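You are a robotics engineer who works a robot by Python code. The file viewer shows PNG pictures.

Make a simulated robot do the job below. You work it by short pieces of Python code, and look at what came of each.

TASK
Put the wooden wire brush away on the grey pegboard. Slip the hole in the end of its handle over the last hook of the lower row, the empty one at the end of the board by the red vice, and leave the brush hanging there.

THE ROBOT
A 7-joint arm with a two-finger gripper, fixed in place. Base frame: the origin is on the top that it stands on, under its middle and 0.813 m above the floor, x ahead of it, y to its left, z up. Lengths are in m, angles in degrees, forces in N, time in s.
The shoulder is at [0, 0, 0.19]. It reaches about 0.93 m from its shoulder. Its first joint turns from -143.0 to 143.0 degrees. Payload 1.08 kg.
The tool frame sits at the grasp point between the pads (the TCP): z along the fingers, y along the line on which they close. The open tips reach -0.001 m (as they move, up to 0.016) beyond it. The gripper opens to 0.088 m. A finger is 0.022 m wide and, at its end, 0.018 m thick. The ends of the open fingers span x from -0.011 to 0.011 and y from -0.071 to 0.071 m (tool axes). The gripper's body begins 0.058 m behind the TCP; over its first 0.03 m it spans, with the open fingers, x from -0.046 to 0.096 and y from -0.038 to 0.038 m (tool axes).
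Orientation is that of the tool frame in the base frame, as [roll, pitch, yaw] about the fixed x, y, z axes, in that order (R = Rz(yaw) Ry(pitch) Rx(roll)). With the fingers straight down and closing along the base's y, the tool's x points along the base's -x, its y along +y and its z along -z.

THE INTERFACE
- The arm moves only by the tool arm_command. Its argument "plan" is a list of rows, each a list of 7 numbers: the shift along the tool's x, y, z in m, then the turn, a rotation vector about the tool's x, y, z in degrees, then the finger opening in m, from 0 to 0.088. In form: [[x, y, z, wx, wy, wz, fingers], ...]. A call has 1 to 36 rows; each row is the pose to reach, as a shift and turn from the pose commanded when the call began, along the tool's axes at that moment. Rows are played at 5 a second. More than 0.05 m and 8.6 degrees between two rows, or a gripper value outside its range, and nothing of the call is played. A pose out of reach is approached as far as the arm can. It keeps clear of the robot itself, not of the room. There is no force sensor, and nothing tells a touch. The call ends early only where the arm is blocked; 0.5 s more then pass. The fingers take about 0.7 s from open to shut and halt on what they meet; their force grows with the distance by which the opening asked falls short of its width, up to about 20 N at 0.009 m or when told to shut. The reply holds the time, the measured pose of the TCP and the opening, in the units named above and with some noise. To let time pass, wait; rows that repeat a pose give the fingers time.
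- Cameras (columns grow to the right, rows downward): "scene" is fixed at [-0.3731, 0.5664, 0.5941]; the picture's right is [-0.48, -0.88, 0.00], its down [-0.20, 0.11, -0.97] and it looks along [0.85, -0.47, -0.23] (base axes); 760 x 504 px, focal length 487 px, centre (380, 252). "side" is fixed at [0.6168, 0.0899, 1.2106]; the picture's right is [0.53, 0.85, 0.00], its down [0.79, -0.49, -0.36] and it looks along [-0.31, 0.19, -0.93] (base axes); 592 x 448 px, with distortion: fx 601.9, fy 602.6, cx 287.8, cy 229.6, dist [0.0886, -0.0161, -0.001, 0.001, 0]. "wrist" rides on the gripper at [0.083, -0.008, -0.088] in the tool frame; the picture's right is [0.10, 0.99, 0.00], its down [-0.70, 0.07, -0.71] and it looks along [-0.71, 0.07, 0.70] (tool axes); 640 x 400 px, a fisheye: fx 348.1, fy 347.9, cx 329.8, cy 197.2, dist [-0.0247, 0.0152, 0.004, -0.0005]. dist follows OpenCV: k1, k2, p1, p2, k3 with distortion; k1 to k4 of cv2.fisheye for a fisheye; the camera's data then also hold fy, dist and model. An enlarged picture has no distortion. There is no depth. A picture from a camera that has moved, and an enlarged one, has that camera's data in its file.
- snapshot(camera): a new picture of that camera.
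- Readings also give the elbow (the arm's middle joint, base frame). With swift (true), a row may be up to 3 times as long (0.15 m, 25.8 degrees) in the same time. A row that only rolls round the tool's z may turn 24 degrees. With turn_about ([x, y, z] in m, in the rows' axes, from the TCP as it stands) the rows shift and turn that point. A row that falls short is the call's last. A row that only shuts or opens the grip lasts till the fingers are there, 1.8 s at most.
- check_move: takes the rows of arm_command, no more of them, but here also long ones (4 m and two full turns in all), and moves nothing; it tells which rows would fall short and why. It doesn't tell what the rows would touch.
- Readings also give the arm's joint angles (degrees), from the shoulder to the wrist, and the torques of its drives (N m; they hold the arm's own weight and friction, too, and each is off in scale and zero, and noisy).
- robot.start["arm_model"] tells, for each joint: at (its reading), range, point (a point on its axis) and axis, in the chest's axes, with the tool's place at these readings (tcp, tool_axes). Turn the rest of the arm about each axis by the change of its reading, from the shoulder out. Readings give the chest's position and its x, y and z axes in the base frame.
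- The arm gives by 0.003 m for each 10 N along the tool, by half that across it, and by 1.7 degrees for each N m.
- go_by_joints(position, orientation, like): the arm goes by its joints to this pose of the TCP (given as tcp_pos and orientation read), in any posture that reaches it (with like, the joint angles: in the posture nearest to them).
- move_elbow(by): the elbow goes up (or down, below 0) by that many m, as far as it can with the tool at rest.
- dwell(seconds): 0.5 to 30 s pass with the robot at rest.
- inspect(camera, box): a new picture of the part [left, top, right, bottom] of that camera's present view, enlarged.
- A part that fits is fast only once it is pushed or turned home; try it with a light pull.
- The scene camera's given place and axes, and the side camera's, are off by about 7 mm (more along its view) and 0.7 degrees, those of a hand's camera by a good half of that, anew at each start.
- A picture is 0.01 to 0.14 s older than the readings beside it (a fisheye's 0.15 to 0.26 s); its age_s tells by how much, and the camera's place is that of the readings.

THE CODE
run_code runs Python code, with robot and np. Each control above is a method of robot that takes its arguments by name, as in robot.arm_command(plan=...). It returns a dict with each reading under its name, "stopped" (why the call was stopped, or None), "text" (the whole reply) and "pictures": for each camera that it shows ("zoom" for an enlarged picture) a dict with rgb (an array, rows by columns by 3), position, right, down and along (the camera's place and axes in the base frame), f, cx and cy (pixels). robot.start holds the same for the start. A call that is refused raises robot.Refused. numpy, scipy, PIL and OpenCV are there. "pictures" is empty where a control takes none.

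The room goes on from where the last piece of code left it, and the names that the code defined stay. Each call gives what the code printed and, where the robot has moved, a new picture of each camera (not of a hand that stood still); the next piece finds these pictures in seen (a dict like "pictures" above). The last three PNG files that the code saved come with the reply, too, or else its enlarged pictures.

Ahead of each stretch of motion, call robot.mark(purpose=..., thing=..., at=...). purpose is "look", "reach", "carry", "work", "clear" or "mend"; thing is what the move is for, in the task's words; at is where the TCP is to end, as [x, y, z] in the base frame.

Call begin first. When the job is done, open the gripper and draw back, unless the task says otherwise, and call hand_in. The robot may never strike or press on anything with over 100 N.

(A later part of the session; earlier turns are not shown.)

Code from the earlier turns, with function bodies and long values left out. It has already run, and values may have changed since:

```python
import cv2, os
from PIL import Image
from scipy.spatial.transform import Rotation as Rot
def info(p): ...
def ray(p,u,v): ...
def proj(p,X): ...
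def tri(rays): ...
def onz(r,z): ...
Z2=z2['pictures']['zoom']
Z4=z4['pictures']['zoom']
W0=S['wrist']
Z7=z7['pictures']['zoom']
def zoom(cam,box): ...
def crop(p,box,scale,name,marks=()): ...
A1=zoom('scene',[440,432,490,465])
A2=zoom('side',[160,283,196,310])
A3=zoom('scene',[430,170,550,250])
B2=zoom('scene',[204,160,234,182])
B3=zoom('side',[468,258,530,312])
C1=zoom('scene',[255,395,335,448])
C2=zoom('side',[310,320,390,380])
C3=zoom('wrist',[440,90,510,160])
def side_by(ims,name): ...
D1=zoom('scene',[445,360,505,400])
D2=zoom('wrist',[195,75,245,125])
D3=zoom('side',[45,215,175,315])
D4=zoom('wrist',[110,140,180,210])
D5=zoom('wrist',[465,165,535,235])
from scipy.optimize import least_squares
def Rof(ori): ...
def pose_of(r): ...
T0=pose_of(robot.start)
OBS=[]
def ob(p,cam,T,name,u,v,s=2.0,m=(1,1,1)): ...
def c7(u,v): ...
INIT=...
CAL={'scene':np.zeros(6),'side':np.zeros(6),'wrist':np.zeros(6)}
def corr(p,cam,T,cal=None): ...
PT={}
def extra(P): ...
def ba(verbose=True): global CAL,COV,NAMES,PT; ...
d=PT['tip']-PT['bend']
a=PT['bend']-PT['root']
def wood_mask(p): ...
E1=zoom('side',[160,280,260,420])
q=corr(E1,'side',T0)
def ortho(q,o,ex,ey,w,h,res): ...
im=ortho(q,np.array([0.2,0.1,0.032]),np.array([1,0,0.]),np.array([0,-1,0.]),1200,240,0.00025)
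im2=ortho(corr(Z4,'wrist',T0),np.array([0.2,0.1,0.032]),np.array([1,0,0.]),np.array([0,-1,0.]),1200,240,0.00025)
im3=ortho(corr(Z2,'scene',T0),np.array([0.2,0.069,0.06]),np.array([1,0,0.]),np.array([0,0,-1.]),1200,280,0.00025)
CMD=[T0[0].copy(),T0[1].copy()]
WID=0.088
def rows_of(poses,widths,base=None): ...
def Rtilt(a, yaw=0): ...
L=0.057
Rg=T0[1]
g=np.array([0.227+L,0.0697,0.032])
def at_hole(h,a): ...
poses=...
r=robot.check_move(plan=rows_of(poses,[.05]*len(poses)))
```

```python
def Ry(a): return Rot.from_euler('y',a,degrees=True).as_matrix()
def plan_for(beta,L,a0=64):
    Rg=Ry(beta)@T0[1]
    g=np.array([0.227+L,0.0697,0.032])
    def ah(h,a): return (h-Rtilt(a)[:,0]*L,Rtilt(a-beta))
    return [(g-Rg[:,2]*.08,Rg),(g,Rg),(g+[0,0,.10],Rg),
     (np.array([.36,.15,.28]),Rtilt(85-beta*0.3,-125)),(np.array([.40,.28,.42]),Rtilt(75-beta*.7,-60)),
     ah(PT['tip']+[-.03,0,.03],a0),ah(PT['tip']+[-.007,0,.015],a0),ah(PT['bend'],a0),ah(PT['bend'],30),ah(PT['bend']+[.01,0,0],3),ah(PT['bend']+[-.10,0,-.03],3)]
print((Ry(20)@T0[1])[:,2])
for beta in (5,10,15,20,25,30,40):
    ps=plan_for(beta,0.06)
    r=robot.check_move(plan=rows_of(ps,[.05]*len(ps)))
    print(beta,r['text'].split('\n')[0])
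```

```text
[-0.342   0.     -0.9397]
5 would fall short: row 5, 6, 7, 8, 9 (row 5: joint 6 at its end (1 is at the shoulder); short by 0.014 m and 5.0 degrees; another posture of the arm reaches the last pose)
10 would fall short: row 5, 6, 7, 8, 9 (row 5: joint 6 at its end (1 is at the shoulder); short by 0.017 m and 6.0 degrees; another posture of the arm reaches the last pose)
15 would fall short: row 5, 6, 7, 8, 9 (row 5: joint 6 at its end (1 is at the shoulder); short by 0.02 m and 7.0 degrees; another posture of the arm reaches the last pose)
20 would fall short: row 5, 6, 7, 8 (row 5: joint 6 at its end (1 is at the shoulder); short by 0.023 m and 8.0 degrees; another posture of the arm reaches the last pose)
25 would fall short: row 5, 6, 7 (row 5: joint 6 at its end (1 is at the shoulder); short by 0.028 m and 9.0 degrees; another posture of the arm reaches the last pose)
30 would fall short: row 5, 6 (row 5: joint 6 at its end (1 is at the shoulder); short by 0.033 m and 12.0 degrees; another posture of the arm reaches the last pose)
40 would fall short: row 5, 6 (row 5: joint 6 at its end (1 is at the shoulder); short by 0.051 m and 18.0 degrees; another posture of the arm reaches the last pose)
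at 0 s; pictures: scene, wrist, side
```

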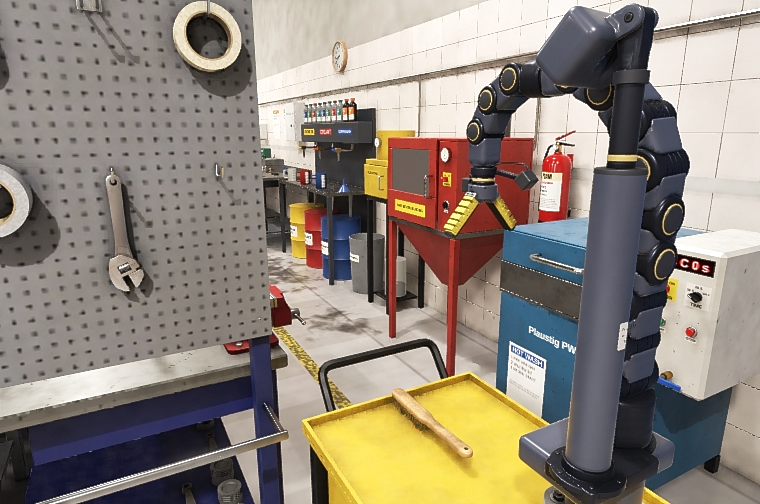

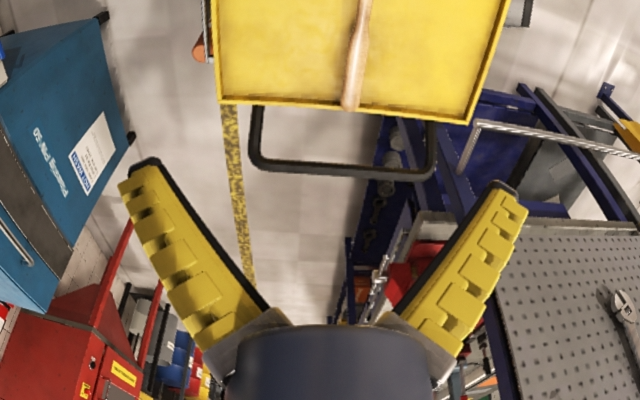

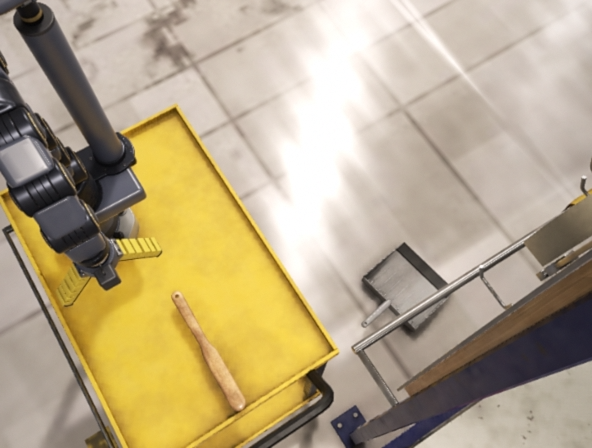

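```python
def Rz(a): return Rot.from_euler('z',a,degrees=True).as_matrix()
def lean(az,t): # lean fingers by t deg from straight down toward azimuth az
    return Rz(az)@Ry(-t)@Rz(-az)
def plan_for(beta,L,a0=64):
    Rg=Ry(beta)@T0[1]
    g=np.array([0.227+L,0.0697,0.032])
    def ah(h,a): return (h-Rtilt(a)[:,0]*L,Rtilt(a-beta))
    t=90-a0+beta
    return [(g-Rg[:,2]*.08,Rg),(g,Rg),(g+[0,0,.10],Rg),
     (np.array([.36,.15,.28]),lean(20,t*.3)@Rz(55)@T0[1]),(np.array([.42,.28,.42]),lean(20,t*.8)@Rz(120)@T0[1]),
     ah(PT['tip']+[-.03,0,.02],a0),ah(PT['tip']+[-.007,0,.015],a0),ah(PT['bend'],a0),ah(PT['bend'],30),ah(PT['bend']+[.01,0,0],3),ah(PT['bend']+[-.10,0,-.03],3)]
for beta in (0,10,15,20,25,30,40):
    ps=plan_for(beta,0.06)
    r=robot.check_move(plan=rows_of(ps,[.05]*len(ps)))
    print(beta,r['text'].split('\n')[0])
print(r.keys(), r['text'])
```

```text
0 would fall short: row 6, 7, 8, 9, 10, 11 (row 6: joint 6 at its end (1 is at the shoulder); short by 0.115 m and 209.0 degrees; another posture of the arm reaches the last pose)
10 would fall short: row 6, 7, 8, 9, 10, 11 (row 6: the arm can't take that pose from this posture; short by 0.028 m and 49.0 degrees; another posture of the arm reaches the last pose)
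15 would fall short: row 6, 7, 8, 9, 10, 11 (row 6: joint 7 at its end (1 is at the shoulder); short by 0.02 m and 36.0 degrees; another posture of the arm reaches the last pose)
20 would fall short: row 6, 7, 8, 9, 10, 11 (row 6: joint 7 at its end (1 is at the shoulder); short by 0.017 m and 31.0 degrees; another posture of the arm reaches the last pose)
25 would fall short: row 6, 7, 8, 9, 10, 11 (row 6: joint 7 at its end (1 is at the shoulder); short by 0.028 m and 50.0 degrees; another posture of the arm reaches the last pose)
30 would fall short: row 6, 7, 8, 9, 10, 11 (row 6: joint 7 at its end (1 is at the shoulder); short by 0.027 m and 49.0 degrees; another posture of the arm reaches the last pose)
40 would fall short: row 6, 7, 8, 9, 10, 11 (row 6: joint 3, 7 at its end (1 is at the shoulder); short by 0.025 m and 43.0 degrees; another posture of the arm reaches the last pose)
dict_keys(['stopped', 'text', 'would fall short', 'pictures']) would fall short: row 6, 7, 8, 9, 10, 11 (row 6: joint 3, 7 at its end (1 is at the shoulder); short by 0.025 m and 43.0 degrees; another posture of the arm reaches the last pose)
at 0 s; pictures: scene, wrist, side
```

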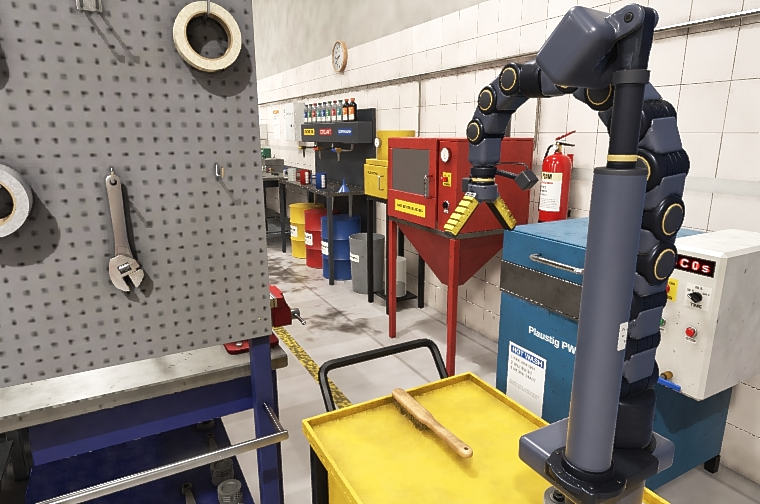

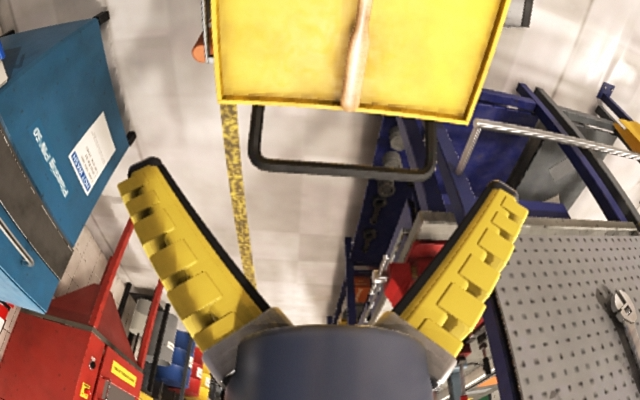

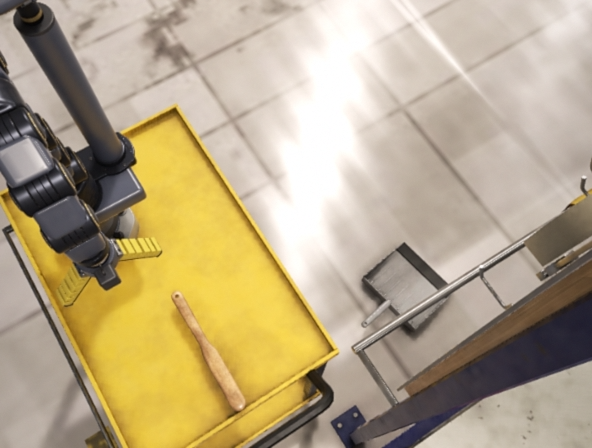

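```python
def rows_of(poses,widths,base=None):
    p0,R0=base or CMD; out=[]; prev=np.zeros(3)
    for (p,R),w in zip(poses,widths):
        rv=np.degrees(Rot.from_matrix(R0.T@R).as_rotvec()); n=np.linalg.norm(rv)
        if n>90:
            alt=rv-360*rv/n
            if np.linalg.norm(alt-prev)<np.linalg.norm(rv-prev): rv=alt
        prev=rv
        out.append([*map(float,R0.T@(p-p0)),*map(float,rv),float(w)])
    return out
AM=robot.start['arm_model']; CH=np.array(robot.start['chest position'])
def fk(q):
    R=np.eye(3);t=np.zeros(3);pts=[]
    for i in range(7):
        ax=np.array(AM['axis'][i]);pt=np.array(AM['point'][i])
        pts.append(R@pt+t+CH)
        Ri=Rot.from_rotvec(ax*np.radians(q[i]-AM['at'][i])).as_matrix()
        t=t+R@(pt-Ri@pt);R=R@Ri
    return R@np.array(AM['tcp'])+t+CH,R@np.array(AM['tool_axes']).T,pts
RG=np.array(AM['range'])
def ik(p,R,q0,w=0.002):
    def res(q):
        a,B,_=fk(q)
        return np.concatenate([(a-p)*1000,np.degrees(Rot.from_matrix(B.T@R).as_rotvec())*3,w*(q-q0)*np.array([1,3,2,4,1,3,1])])
    s=least_squares(res,np.clip(q0,RG[:,0]+.01,RG[:,1]-.01),bounds=(RG[:,0],RG[:,1]))
    return s.x,np.linalg.norm(s.fun[:6])
def dense(ps,n=6):
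    out=[]
    for (a,A),(b,B) in zip(ps[:-1],ps[1:]):
        rv=Rot.from_matrix(A.T@B).as_rotvec()
        out+=[(a+(b-a)*s,A@Rot.from_rotvec(rv*s).as_matrix()) for s in np.arange(1,n+1)/n]
    return out
for beta in (0,10,15,20,25,30,40):
    ps=plan_for(beta,0.06)
    r=robot.check_move(plan=rows_of(ps,[.05]*len(ps)))
    print(beta,r['text'].split('\n')[0])
    if beta in(0,20,30):
        q=np.array(AM['at'])
        for i,(p,R) in enumerate(dense([T0]+ps)):
            q,e=ik(p,R,q)
            if i%6==5: print('   ',np.round(q),round(e,1))
```

```text
0 would fall short: row 6, 7, 8, 9 (row 6: joint 6 at its end (1 is at the shoulder); short by 0.088 m and 34.0 degrees; another posture of the arm reaches the last pose)
    [-9. 16. -4. 26. 13.  9.  4.] 0.0
    [-7. 21. -6. 24. 13.  8.  5.] 0.0
    [-9. 15. -4. 27. 13. 10.  4.] 0.0
    [-22.   8.  -1.  21.   2.  21. -33.] 0.0
    [-33.  11.  -2.   6.  -2.  34. -85.] 0.0
    [ -43.   13.   -3.    0.  -15.   33. -143.] 92.5
    [ -41.   14.   -3.    0.  -14.   32. -144.] 101.3
    [ -40.   15.   -3.    0.  -14.   31. -144.] 98.8
    [ -42.   17.   -5.    1.  -36.   23. -137.] 57.0
    [ -41.   20.   -7.    3.  -64.   16. -115.] 58.3
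    [ -54.   22.   -7.    1.  -74.   23. -112.] 0.0
10 would fall short: row 6, 7, 8, 9 (row 6: joint 6 at its end (1 is at the shoulder); short by 0.056 m and 22.0 degrees; another posture of the arm reaches the last pose)
15 would fall short: row 6, 7, 8, 9 (row 6: the arm can't take that pose from this posture; short by 0.04 m and 17.0 degrees; another posture of the arm reaches the last pose)
20 would fall short: row 6, 7, 8, 9 (row 6: the arm can't take that pose from this posture; short by 0.022 m and 9.0 degrees; another posture of the arm reaches the last pose)
    [-5. 18. -4. 19.  9. 23.  7.] 0.0
    [-5. 22. -5. 18. 10. 20.  7.] 0.0
    [-7. 16. -4. 22. 11. 21.  6.] 0.0
    [-21.   8.  -2.  23.   3.  17. -34.] 0.0
    [-36.   7.  -3.  14.  -7.  22. -80.] 0.0
    [ -45.   14.   -5.    1.  -27.   30. -141.] 61.9
    [ -44.   14.   -5.    1.  -26.   28. -142.] 70.5
    [ -43.   16.   -4.    1.  -26.   27. -141.] 68.6
    [ -44.   19.   -7.    2.  -57.   20. -122.] 40.4
    [ -44.   22.   -5.    9. -118.   16.  -62.] 58.5
    [ -52.   22.   -8.    9. -108.   24.  -67.] 0.0
25 would fall short: row 7 (row 7: the arm can't take that pose from this posture; short by 0.024 m and 0.0 degrees; another posture of the arm reaches the last pose)
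30 every row is in reach
    [-5. 21. -3. 14.  8. 30.  8.] 0.0
    [-5. 24. -4. 15.  8. 26.  8.] 0.0
    [-6. 18. -4. 19. 10. 27.  6.] 0.0
    [-21.   7.  -2.  24.   3.  16. -34.] 0.0
    [-37.   6.  -4.  17. -11.  17. -74.] 0.0
    [ -47.   14.   -6.    1.  -35.   28. -139.] 48.0
    [ -45.   15.   -5.    1.  -33.   27. -140.] 56.7
    [ -44.   16.   -5.    1.  -33.   26. -139.] 55.3
    [ -45.   20.   -7.    4.  -73.   18. -107.] 36.8
    [ -43.   22.   -3.   10. -134.   18.  -50.] 62.3
    [ -53.   24.   -5.    9. -123.   25.  -60.] 4.5
40 every row is in reach
at 0 s; pictures: scene, wrist, side
```

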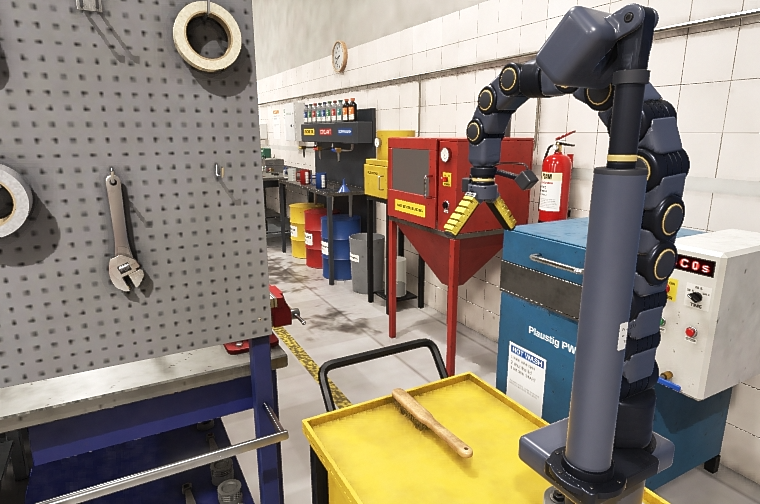

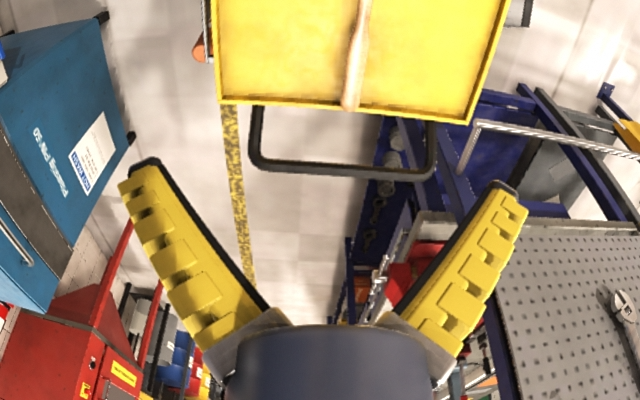

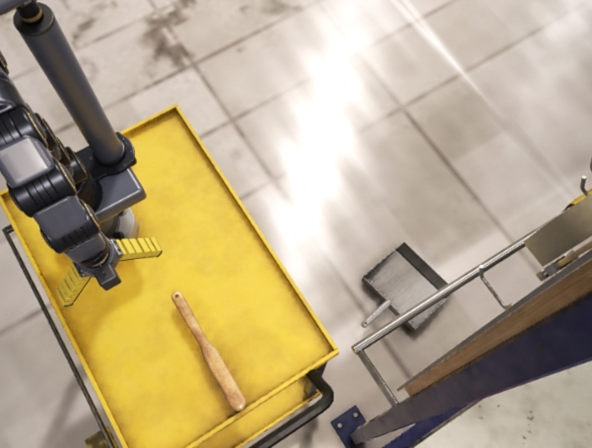

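```python
for beta in (35,40):
    for m in (0.0,0.015,0.03,0.045):
        ps=plan_for(beta,0.06)
        ps=ps[:5]+[(p+m*np.array([.55,.55,.6]),R) for p,R in ps[5:]]
        r=robot.check_move(plan=rows_of(ps,[.05]*len(ps)))
        print(beta,m,r['text'].split('\n')[0])
```

```text
35 0.0 every row is in reach
35 0.015 every row is in reach
35 0.03 would fall short: row 6, 7, 8 (row 6: the arm can't take that pose from this posture; short by 0.005 m and 1.0 degrees; another posture of the arm reaches the last pose)
35 0.045 would fall short: row 6, 7, 8, 9 (row 6: the arm can't take that pose from this posture; short by 0.025 m and 9.0 degrees; another posture of the arm reaches the last pose)
40 0.0 every row is in reach
40 0.015 every row is in reach
40 0.03 every row is in reach
40 0.045 would fall short: row 6, 7, 8, 11 (row 6: the arm can't take that pose from this posture; short by 0.008 m and 2.0 degrees; another posture of the arm reaches the last pose)
at 0 s; pictures: scene, wrist, side
```

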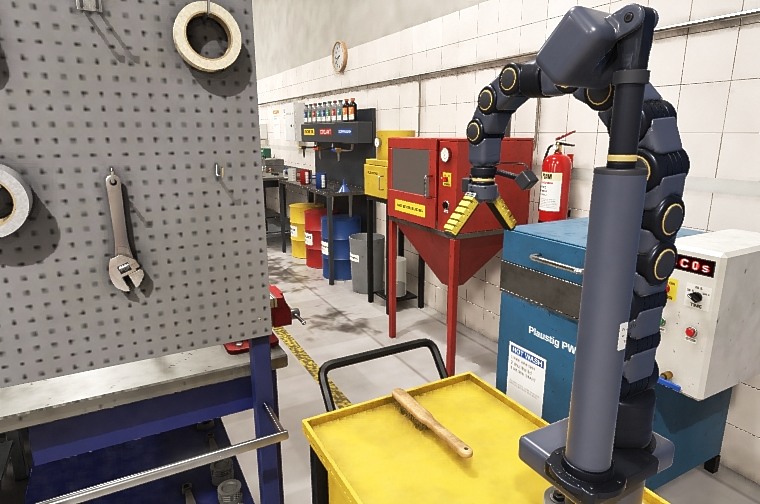

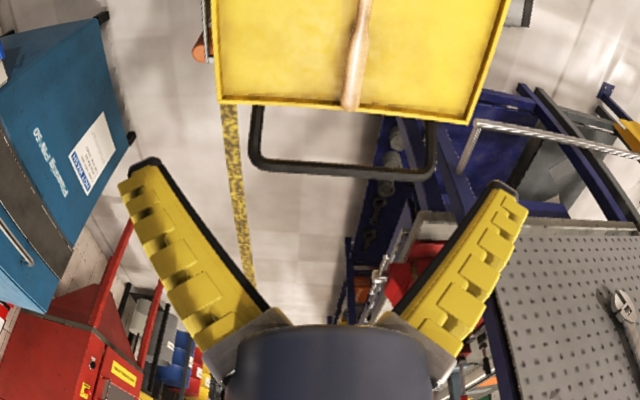

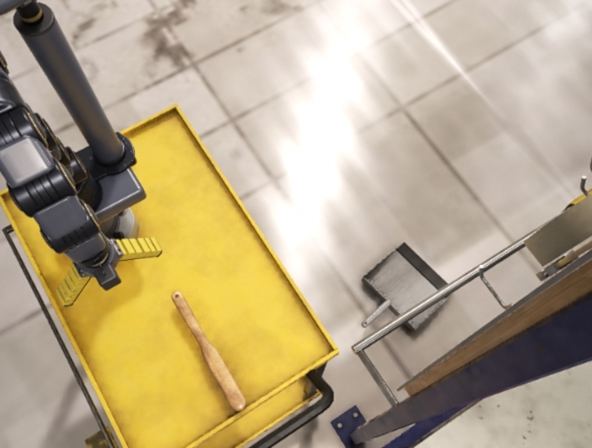

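```python
BETA=38;L=0.062
Rg=Ry(BETA)@T0[1]
g=np.array([0.227+L,0.0697,0.032])
def ease(s): return s*s*(3-2*s)
def seg(a,b,n,e=ease):
    rv=Rot.from_matrix(a[1].T@b[1]).as_rotvec()
    return [(a[0]+(b[0]-a[0])*e(s),a[1]@Rot.from_rotvec(rv*e(s)).as_matrix()) for s in np.arange(1,n+1)/n]
def steps(poses):
    ps=[tuple(CMD)]+list(poses)
    return max(np.linalg.norm(b[0]-a[0]) for a,b in zip(ps[:-1],ps[1:])),max(np.degrees(Rot.from_matrix(a[1].T@b[1]).magnitude()) for a,b in zip(ps[:-1],ps[1:]))
LOG=[]
def go(poses,widths):
    global CMD,WID,LAST
    if np.isscalar(widths): widths=[widths]*len(poses)
    r=robot.arm_command(plan=rows_of(poses,widths))
    CMD=[poses[-1][0].copy(),poses[-1][1].copy()];WID=widths[-1];LAST=r;LOG.append({k:v for k,v in r.items() if k!='pictures'})
    p,R=pose_of(r)
    print(r['text']);print('stopped',r['stopped'],'err mm',(p-CMD[0])*1000,'deg',np.degrees(Rot.from_matrix(R@CMD[1].T).as_rotvec()))
    return r
pre=(g+[0.005,0,0.07],Rg)
ps=seg(tuple(CMD),pre,13);print(steps(ps))
robot.mark(purpose='reach',thing='wooden wire brush',at=[float(x) for x in pre[0]])
r=go(ps,list(0.088+(0.05-0.088)*ease(np.arange(1,14)/13)))
```

```text
(np.float64(0.037530222755090374), np.float64(4.37596722803824))
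time_s: 3.1
tcp_pos: [0.2928, 0.0704, 0.1013]
orientation: [179.8, -37.8, -179.8]
width: 0.0519
joint angles: [-6.7, 18.5, -2.7, 22.5, 9.7, 24.1, 3.8]
joint torques: [-0.24, -8.35, 0.32, -0.66, 0.08, 0.37, 0.04]
elbow: [0.3416, 0.0568, 0.4378]
joints allow a turn about the tool's z of: [170.0, -180.0]
chest position: [0.0001, -0.0012, 0.2746]
chest axes: [[1.0, 0.0, 0.0], [0.0, 1.0, 0.0], [0.0, 0.0, 1.0]]
stopped None err mm [-1.2  0.7 -0.7] deg [ 0.1582 -0.1997  0.0771]
at 3 s; pictures: scene, wrist, side
```

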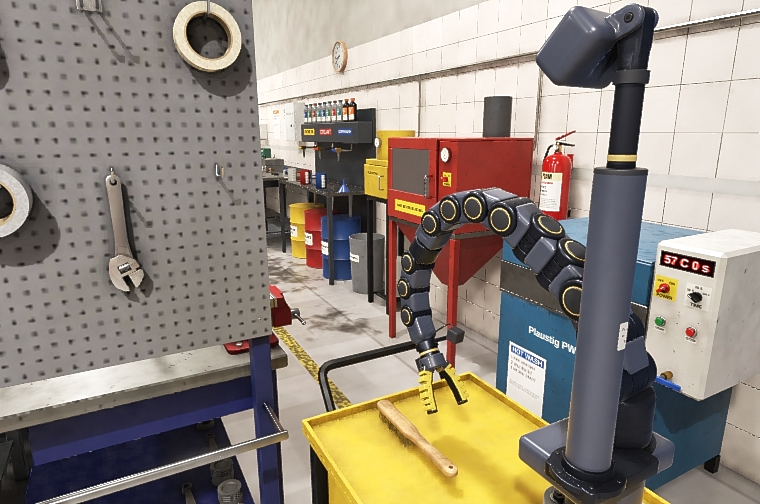

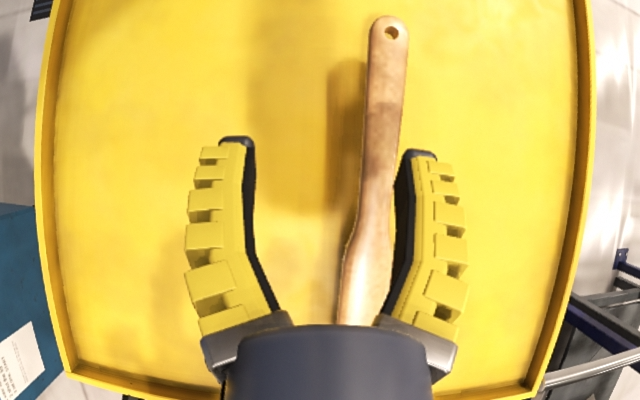

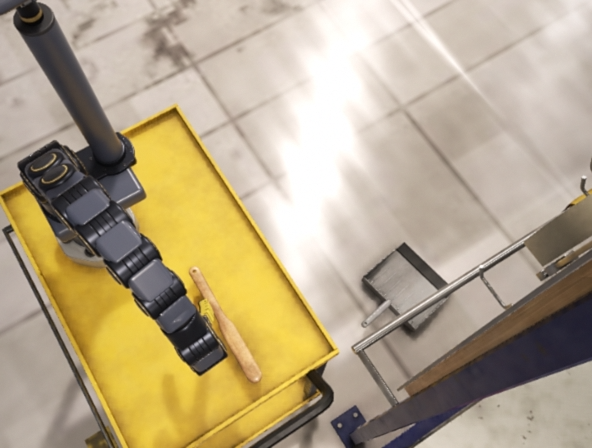

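```python
T1=pose_of(LAST)
F1=zoom('wrist',[361,3,421,63]);F2=zoom('scene',[425,452,475,485]);F3=zoom('side',[178,257,214,284])
F4=zoom('scene',[360,355,490,485]);F5=zoom('side',[175,255,285,395])
side_by([F1['rgb'],F3['rgb']],'c1.png');Image.fromarray(F2['rgb']).save('c2.png');side_by([F4['rgb'],F5['rgb']],'c3.png')
sn=robot.snapshot(camera='side');print(sn['text'])
print(np.abs(sn['pictures']['side']['rgb'].astype(float)-seen['side']['rgb'])[255:395,175:285].mean())
```

```text
taken
14.568766233766233
at 3 s; pictures: c1.png, c2.png, c3.png
```

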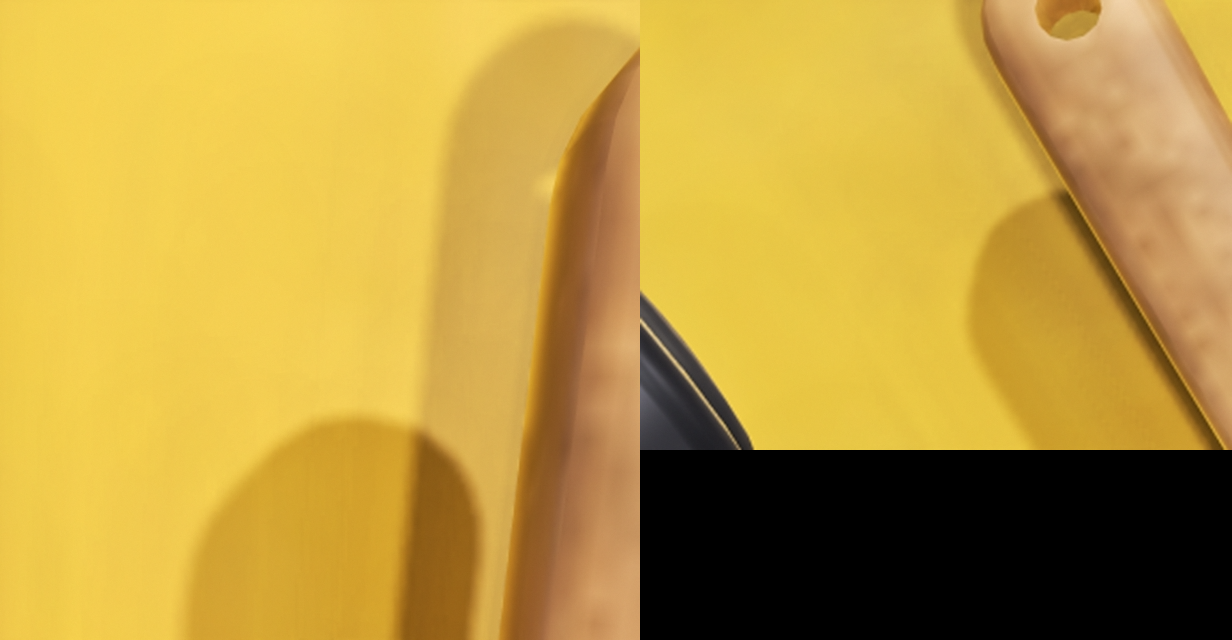

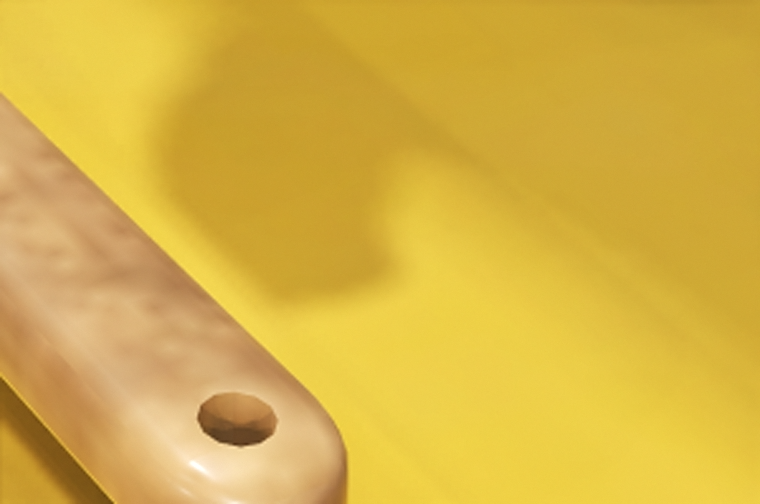

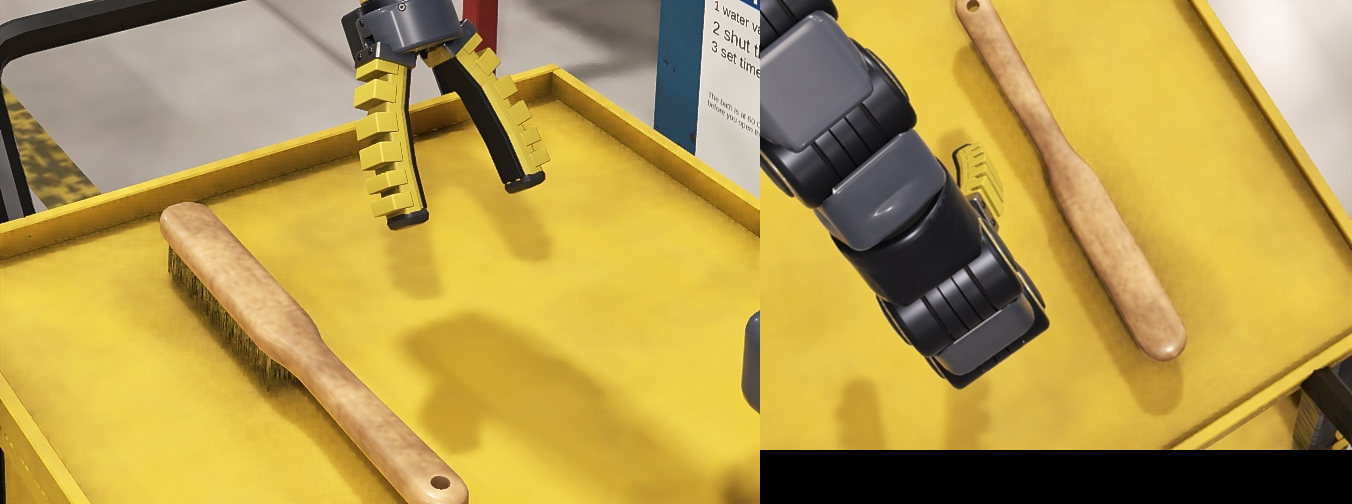

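```python
import time
a=zoom('side',[175,245,295,395]);time.sleep(1.0);b=zoom('side',[175,245,295,395])
print(np.abs(a['rgb'].astype(float)-b['rgb']).mean())
c=zoom('side',[178,257,214,284]);print(np.abs(c['rgb'].astype(float)-F3['rgb']).mean())
w=robot.snapshot(camera='wrist');print(w.keys())
side_by([a['rgb'],b['rgb']],'c1.png');side_by([w['pictures']['wrist']['rgb'],c['rgb']],'c2.png')
```

```text
0.8207995495495496
0.8176438938938939
dict_keys(['stopped', 'text', 'taken', 'pictures'])
at 3 s; pictures: c1.png, c2.png
```

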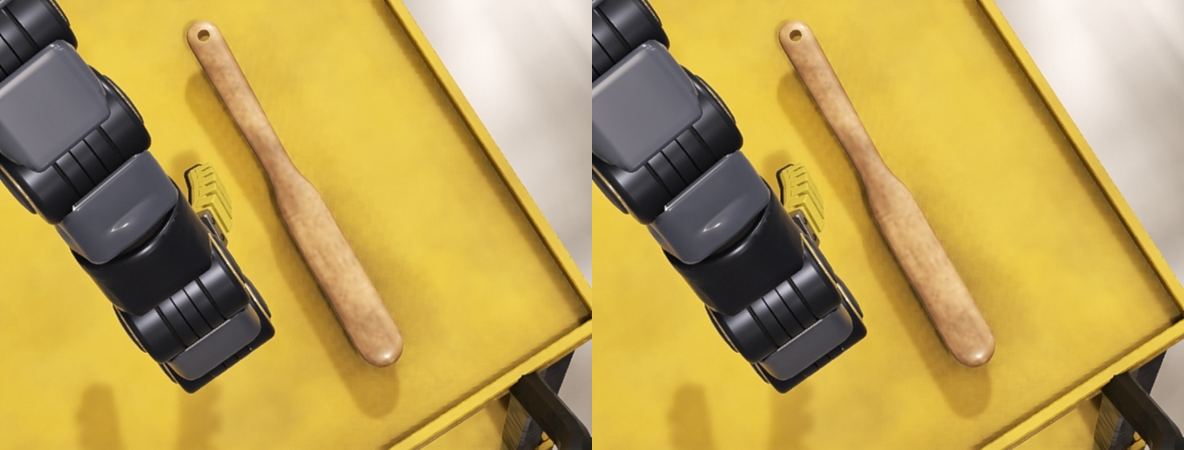

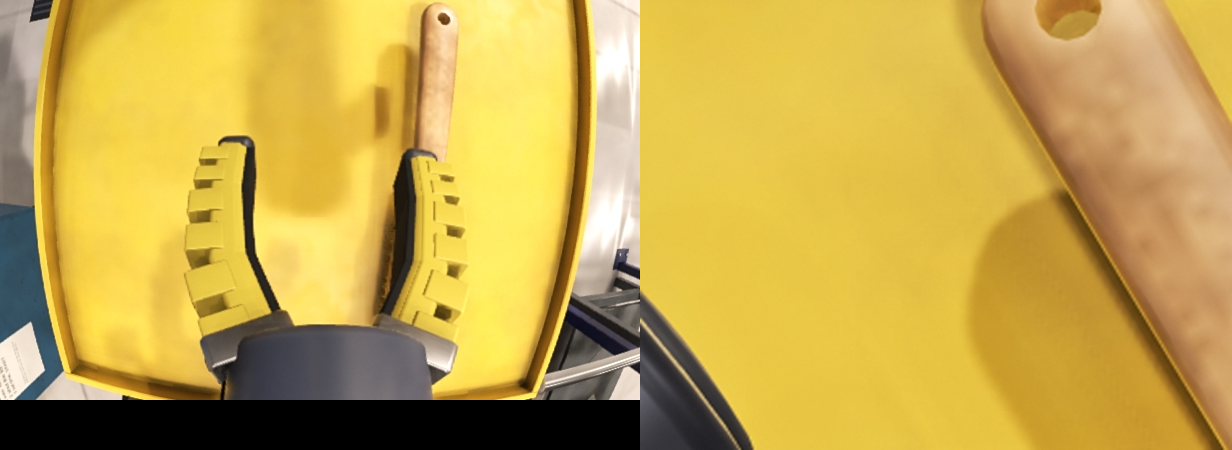

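```python
def camrel(p,T): 
    Rc=np.column_stack([p['right'],p['down'],p['along']]); return T[1].T@(p['position']-T[0]),T[1].T@Rc
print(camrel(W0,T0)); print(camrel(LAST['pictures']['wrist'],T1)); print(info(w['pictures']['wrist']));print(info(LAST['pictures']['wrist']))
F1=zoom('wrist',[420,0,468,48]);F3=zoom('side',[186,245,222,272])
G1=zoom('wrist',[45,345,100,400]);G2=zoom('wrist',[510,355,565,400])
side_by([F1['rgb'],F3['rgb']],'c1.png');side_by([G1['rgb'],G2['rgb']],'c2.png')
G3=zoom('scene',[405,340,465,380]);Image.fromarray(G3['rgb']).save('c3.png')
print(info(F1))
```

```text
(array([ 0.0831, -0.0086, -0.0865]), array([[ 0.1038, -0.6993, -0.7072],
       [ 0.9946,  0.0726,  0.0742],
       [-0.0006, -0.7111,  0.7031]]))
Traceback (most recent call last):
  File "code19", line 4, in <module>
    print(camrel(W0,T0)); print(camrel(LAST['pictures']['wrist'],T1)); print(info(w['pictures']['wrist']));print(info(LAST['pictures']['wrist']))
                                       ~~~~~~~~~~~~~~~~^^^^^^^^^
KeyError: 'wrist'
at 3 s; pictures: none, as the robot has not moved
```

```python
print(camrel(w['pictures']['wrist'],T1)); print(info(w['pictures']['wrist']));print(info(seen['wrist']))
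F1=zoom('wrist',[420,0,468,48]);F3=zoom('side',[186,245,222,272])
G1=zoom('wrist',[45,345,100,400]);G2=zoom('wrist',[510,355,565,400])
side_by([F1['rgb'],F3['rgb']],'c1.png');side_by([G1['rgb'],G2['rgb']],'c2.png')
G3=zoom('scene',[405,340,465,380]);Image.fromarray(G3['rgb']).save('c3.png')
print(info(F1))
```

```text
(array([ 0.0807, -0.0092, -0.0882]), array([[ 0.1017, -0.7024, -0.7044],
       [ 0.9948,  0.072 ,  0.0719],
       [ 0.0002, -0.7081,  0.7061]]))
{'position': array([0.2831, 0.0609, 0.2204]), 'right': array([-0.0818,  0.9945,  0.0649]), 'down': array([0.9889, 0.073 , 0.1292]), 'along': array([ 0.1237,  0.0748, -0.9895]), 'f': 348.1, 'cx': 329.8, 'cy': 197.2, 'fy': 347.9, 'dist': array([-0.0247,  0.0152,  0.004 , -0.0005]), 'model': 'fisheye', 'age_s': 0.191}
{'position': array([0.2828, 0.0609, 0.2201]), 'right': array([-0.0817,  0.9945,  0.065 ]), 'down': array([0.989 , 0.0729, 0.1287]), 'along': array([ 0.1232,  0.0747, -0.9896]), 'f': 348.1, 'cx': 329.8, 'cy': 197.2, 'fy': 347.9, 'dist': array([-0.0247,  0.0152,  0.004 , -0.0005]), 'model': 'fisheye', 'age_s': 0.19}
{'position': array([0.2831, 0.0609, 0.2204]), 'right': array([-0.0818,  0.9945,  0.0649]), 'down': array([0.9889, 0.073 , 0.1292]), 'along': array([ 0.1237,  0.0748, -0.9895]), 'f': 2387.5, 'cx': -594.3, 'cy': 1702.8, 'age_s': 0.191}
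at 3 s; pictures: c1.png, c2.png, c3.png
```

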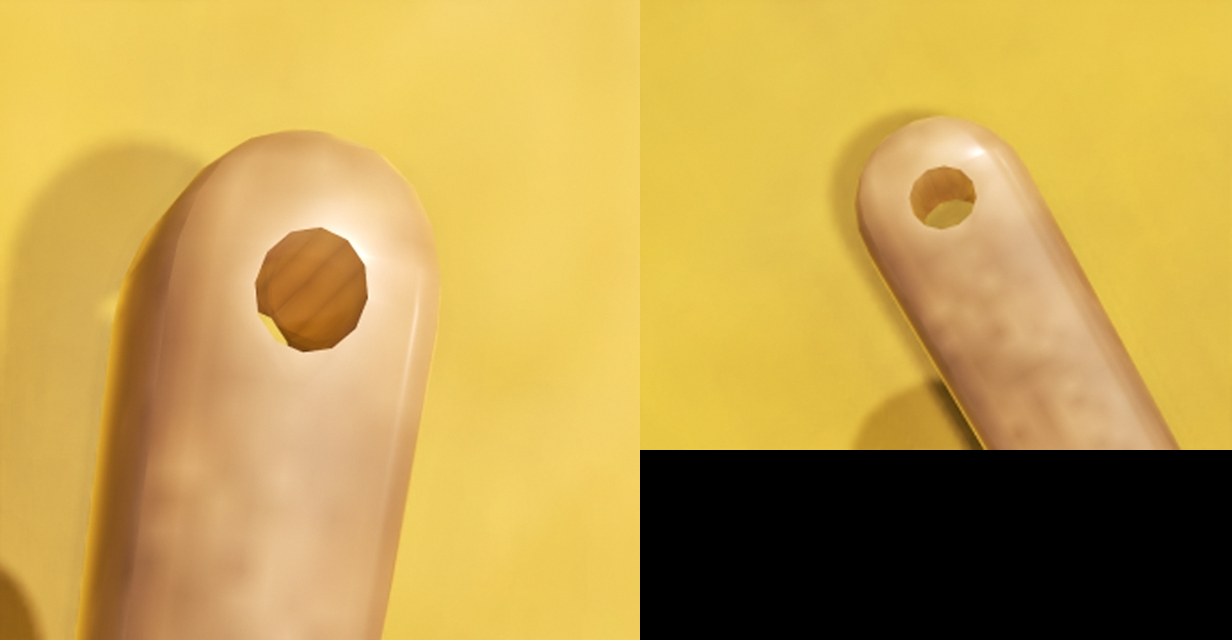

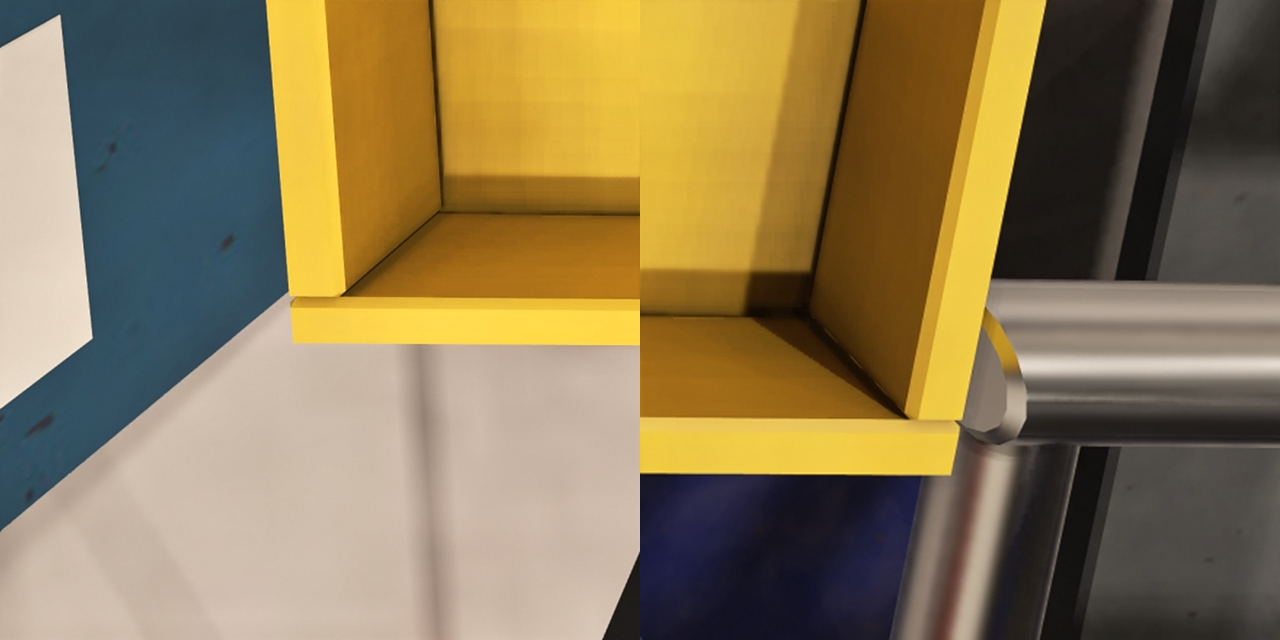

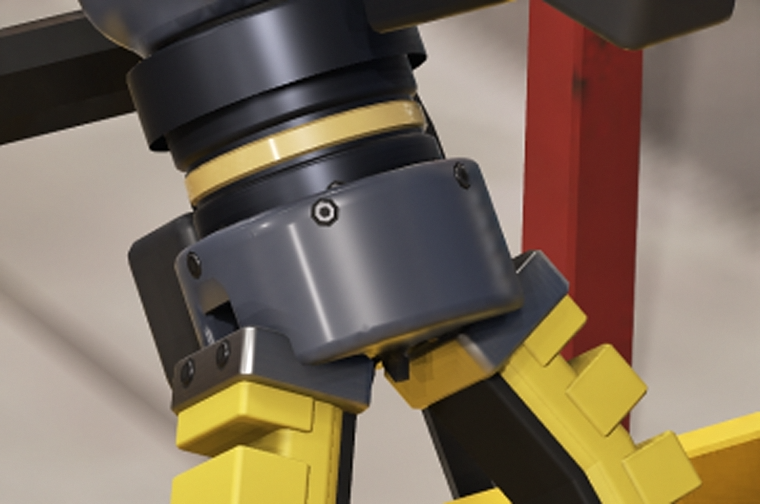

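```python
ob(F1,'wrist',T1,'hole1',311.5,289.5,2);ob(F3,'side',T1,'hole1',303,197.5,2);ob(F2,'scene',T1,'hole1',237.5,419,2)
ob(G1,'wrist',T1,'Rtop',343,296,4);ob(G1,'wrist',T1,'Rbot',442,211,4);ob(G2,'wrist',T1,'Ltop',268,418,4);ob(G2,'wrist',T1,'Lbot',170,316,4)
ba()
h=PT['hole1']
im=ortho(corr(b,'side',T1),np.array([h[0]-.025,h[1]+.03,0.032]),np.array([1,0,0.]),np.array([0,-1,0.]),1200,240,0.00025)
F6=zoom('wrist',[355,0,515,160])
im2=ortho(corr(F6,'wrist',T1),np.array([h[0]-.025,h[1]+.03,0.032]),np.array([1,0,0.]),np.array([0,-1,0.]),1200,240,0.00025)
for i in (im,im2): cv2.line(i,(0,120),(1200,120),(0,0,255),1)
Image.fromarray(np.vstack([im,im2])).save('c1.png')
```

```text
scene [-1.28   -2.4862 10.6547] [0.2041 1.382  0.6491] sd [3.0166 2.6047 3.05  ]
side [-0.9753  6.877  -4.7492] [-0.4704  0.4667  0.3101] sd [2.8305 1.9926 4.2421]
wrist [9.3294 0.1938 1.3361] [-0.1927 -0.0365  0.4326] sd [1.282  0.3336 1.4657]
Lbot [0.4711 0.2767 0.001 ] [2.4905 1.2035 0.9829]
Ltop [0.4721 0.2776 0.0154] [2.37   1.0372 1.1496]
Rbot [ 0.4728 -0.1423 -0.0004] [2.7129 1.1046 0.9027]
Rtop [ 0.4732 -0.1423  0.0157] [2.616  1.1056 1.1712]
bend [0.5527 0.3964 0.5105] [1.9563 1.491  1.8821]
hole0 [0.2237 0.0627 0.0381] [1.5717 1.138  1.4064]
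hole1 [0.184  0.1455 0.033 ] [1.5766 1.2079 1.2743]
rail [ 0.4918  0.3136 -0.018 ] [2.6024 1.2865 1.9879]
root [0.5958 0.3975 0.5077] [2.1027 1.5162 1.9797]
speck [ 0.4721 -0.0802  0.0092] [2.7054 0.9655 1.4032]
t_f1 [0.0098 0.0634 0.0085] [1.3026 1.4106 3.163 ]
t_f2 [ 0.0111  0.0645 -0.0032] [1.2748 1.4384 2.942 ]
t_f3 [ 0.0113  0.0772 -0.0057] [1.2981 1.7246 2.8864]
t_f4 [ 0.0118  0.0565 -0.0123] [1.357  1.3186 2.8183]
t_screw [ 0.006   0.0264 -0.0699] [0.2692 0.2915 1.3083]
tip [0.5441 0.3967 0.5285] [1.8925 1.4535 1.8623]
big [('scene', 'Ltop', array([-0. , -4.3])), ('side', 'Ltop', array([ 1.1, -6.1])), ('side', 'Lbot', array([ 2.1, -3.8])), ('wrist', 'rail', array([-4.4, -1.6])), ('wrist', 'Rtop', array([0., 2.])), ('scene', 't_screw', array([-2.1,  1.2])), ('wrist', 'hole1', array([54.9,  0.6])), ('side', 'hole1', array([-1.3, 27.4])), ('scene', 'hole1', array([3.3, 0.8])), ('wrist', 'Ltop', array([-2.3, -0.2]))] cost 222.44562775987313
at 3 s; pictures: c1.png
```

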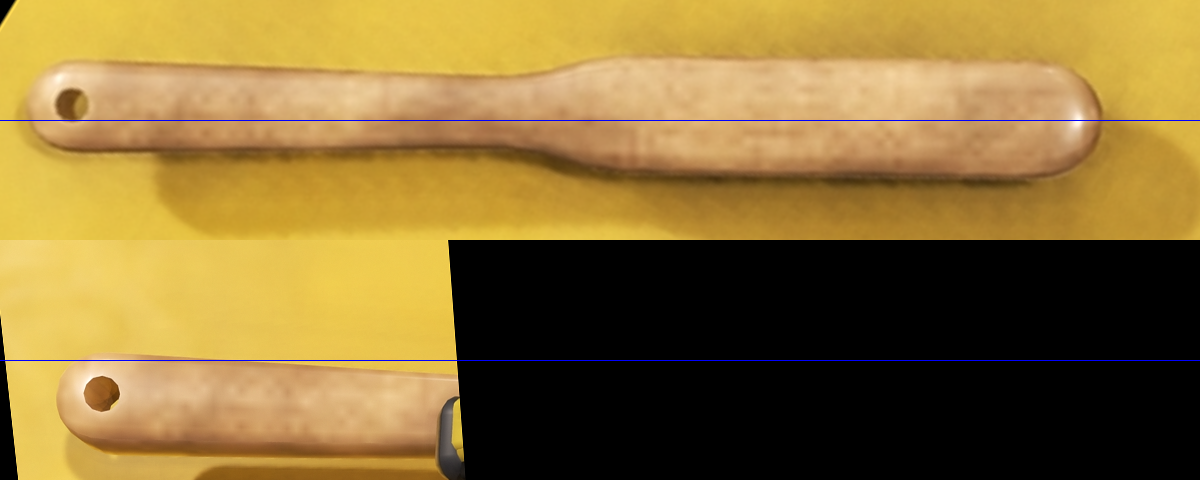

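```python
OBS[:]=[o for o in OBS if o[3]!='hole1']; PT.pop('hole1')
r=robot.dwell(seconds=1.0);print(r['text']);LAST=r;T1b=pose_of(r)
b2=zoom('side',[175,245,295,395]);w2=robot.snapshot(camera='wrist')['pictures']['wrist']
print(np.abs(b2['rgb'].astype(float)-b['rgb']).mean());print(info(w2));print(camrel(w2,T1b))
```

```text
time_s: 4.4
tcp_pos: [0.2932, 0.0703, 0.1016]
orientation: [179.8, -37.8, -179.8]
width: 0.0519
joint angles: [-6.7, 18.5, -2.7, 22.5, 9.6, 24.1, 3.8]
joint torques: [-0.04, -7.72, 0.25, -0.46, 0.05, 0.42, 0.01]
elbow: [0.3416, 0.0568, 0.4378]
chest position: [0.0001, -0.0012, 0.2746]
chest axes: [[1.0, 0.0, 0.0], [0.0, 1.0, 0.0], [0.0, 0.0, 1.0]]
0.8994494494494495
{'position': array([0.2831, 0.0608, 0.2204]), 'right': array([-0.0819,  0.9945,  0.065 ]), 'down': array([0.9889, 0.073 , 0.1293]), 'along': array([ 0.1238,  0.0748, -0.9895]), 'f': 348.1, 'cx': 329.8, 'cy': 197.2, 'fy': 347.9, 'dist': array([-0.0247,  0.0152,  0.004 , -0.0005]), 'model': 'fisheye', 'age_s': 0.194}
(array([ 0.0808, -0.0092, -0.0877]), array([[ 0.1018, -0.7023, -0.7045],
       [ 0.9948,  0.072 ,  0.0719],
       [ 0.0002, -0.7082,  0.7061]]))
at 4 s; pictures: scene, wrist, side, 081_zoom.png
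```

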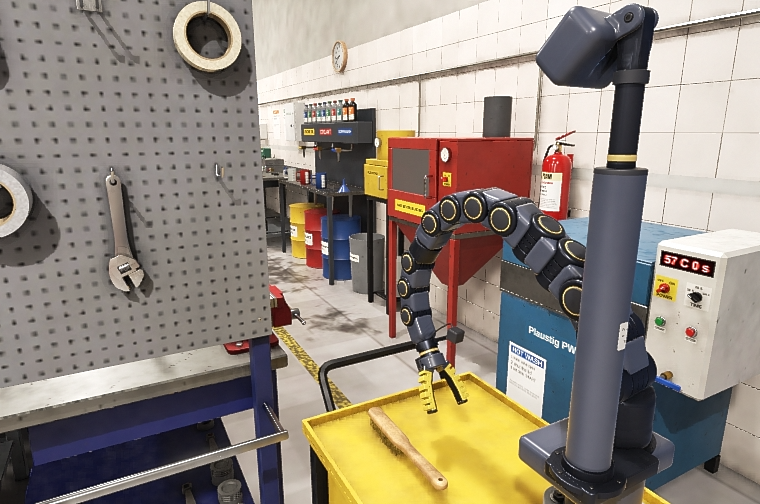

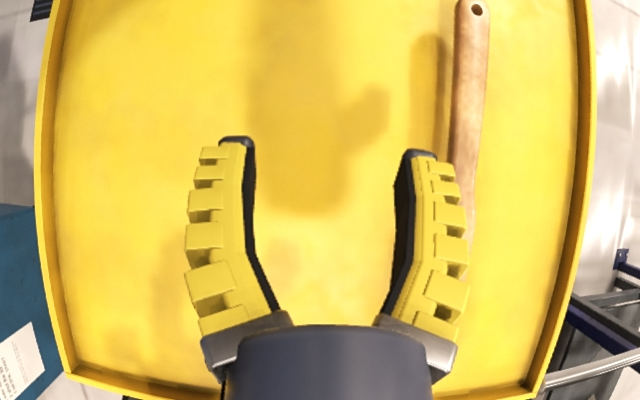

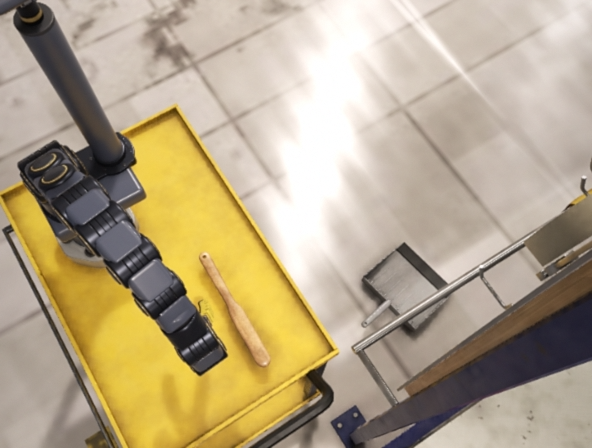

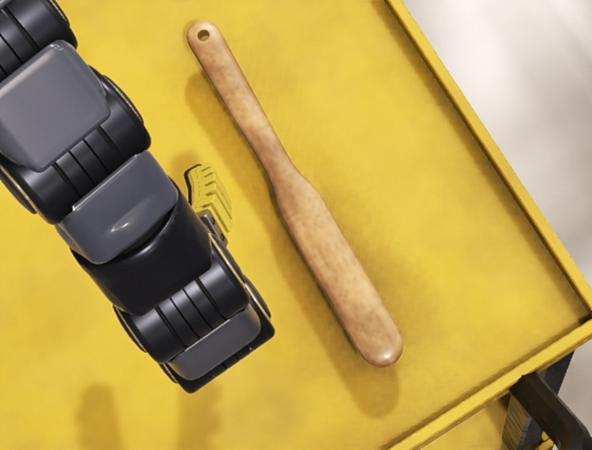

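```python
T1=T1b
F1=zoom('wrist',[455,0,499,30]);F3=zoom('side',[186,245,222,272]);F2=zoom('scene',[416,465,466,498])
side_by([F1['rgb'],F3['rgb']],'c1.png');Image.fromarray(F2['rgb']).save('c2.png')
```

```text
at 4 s; pictures: c1.png, c2.png
```

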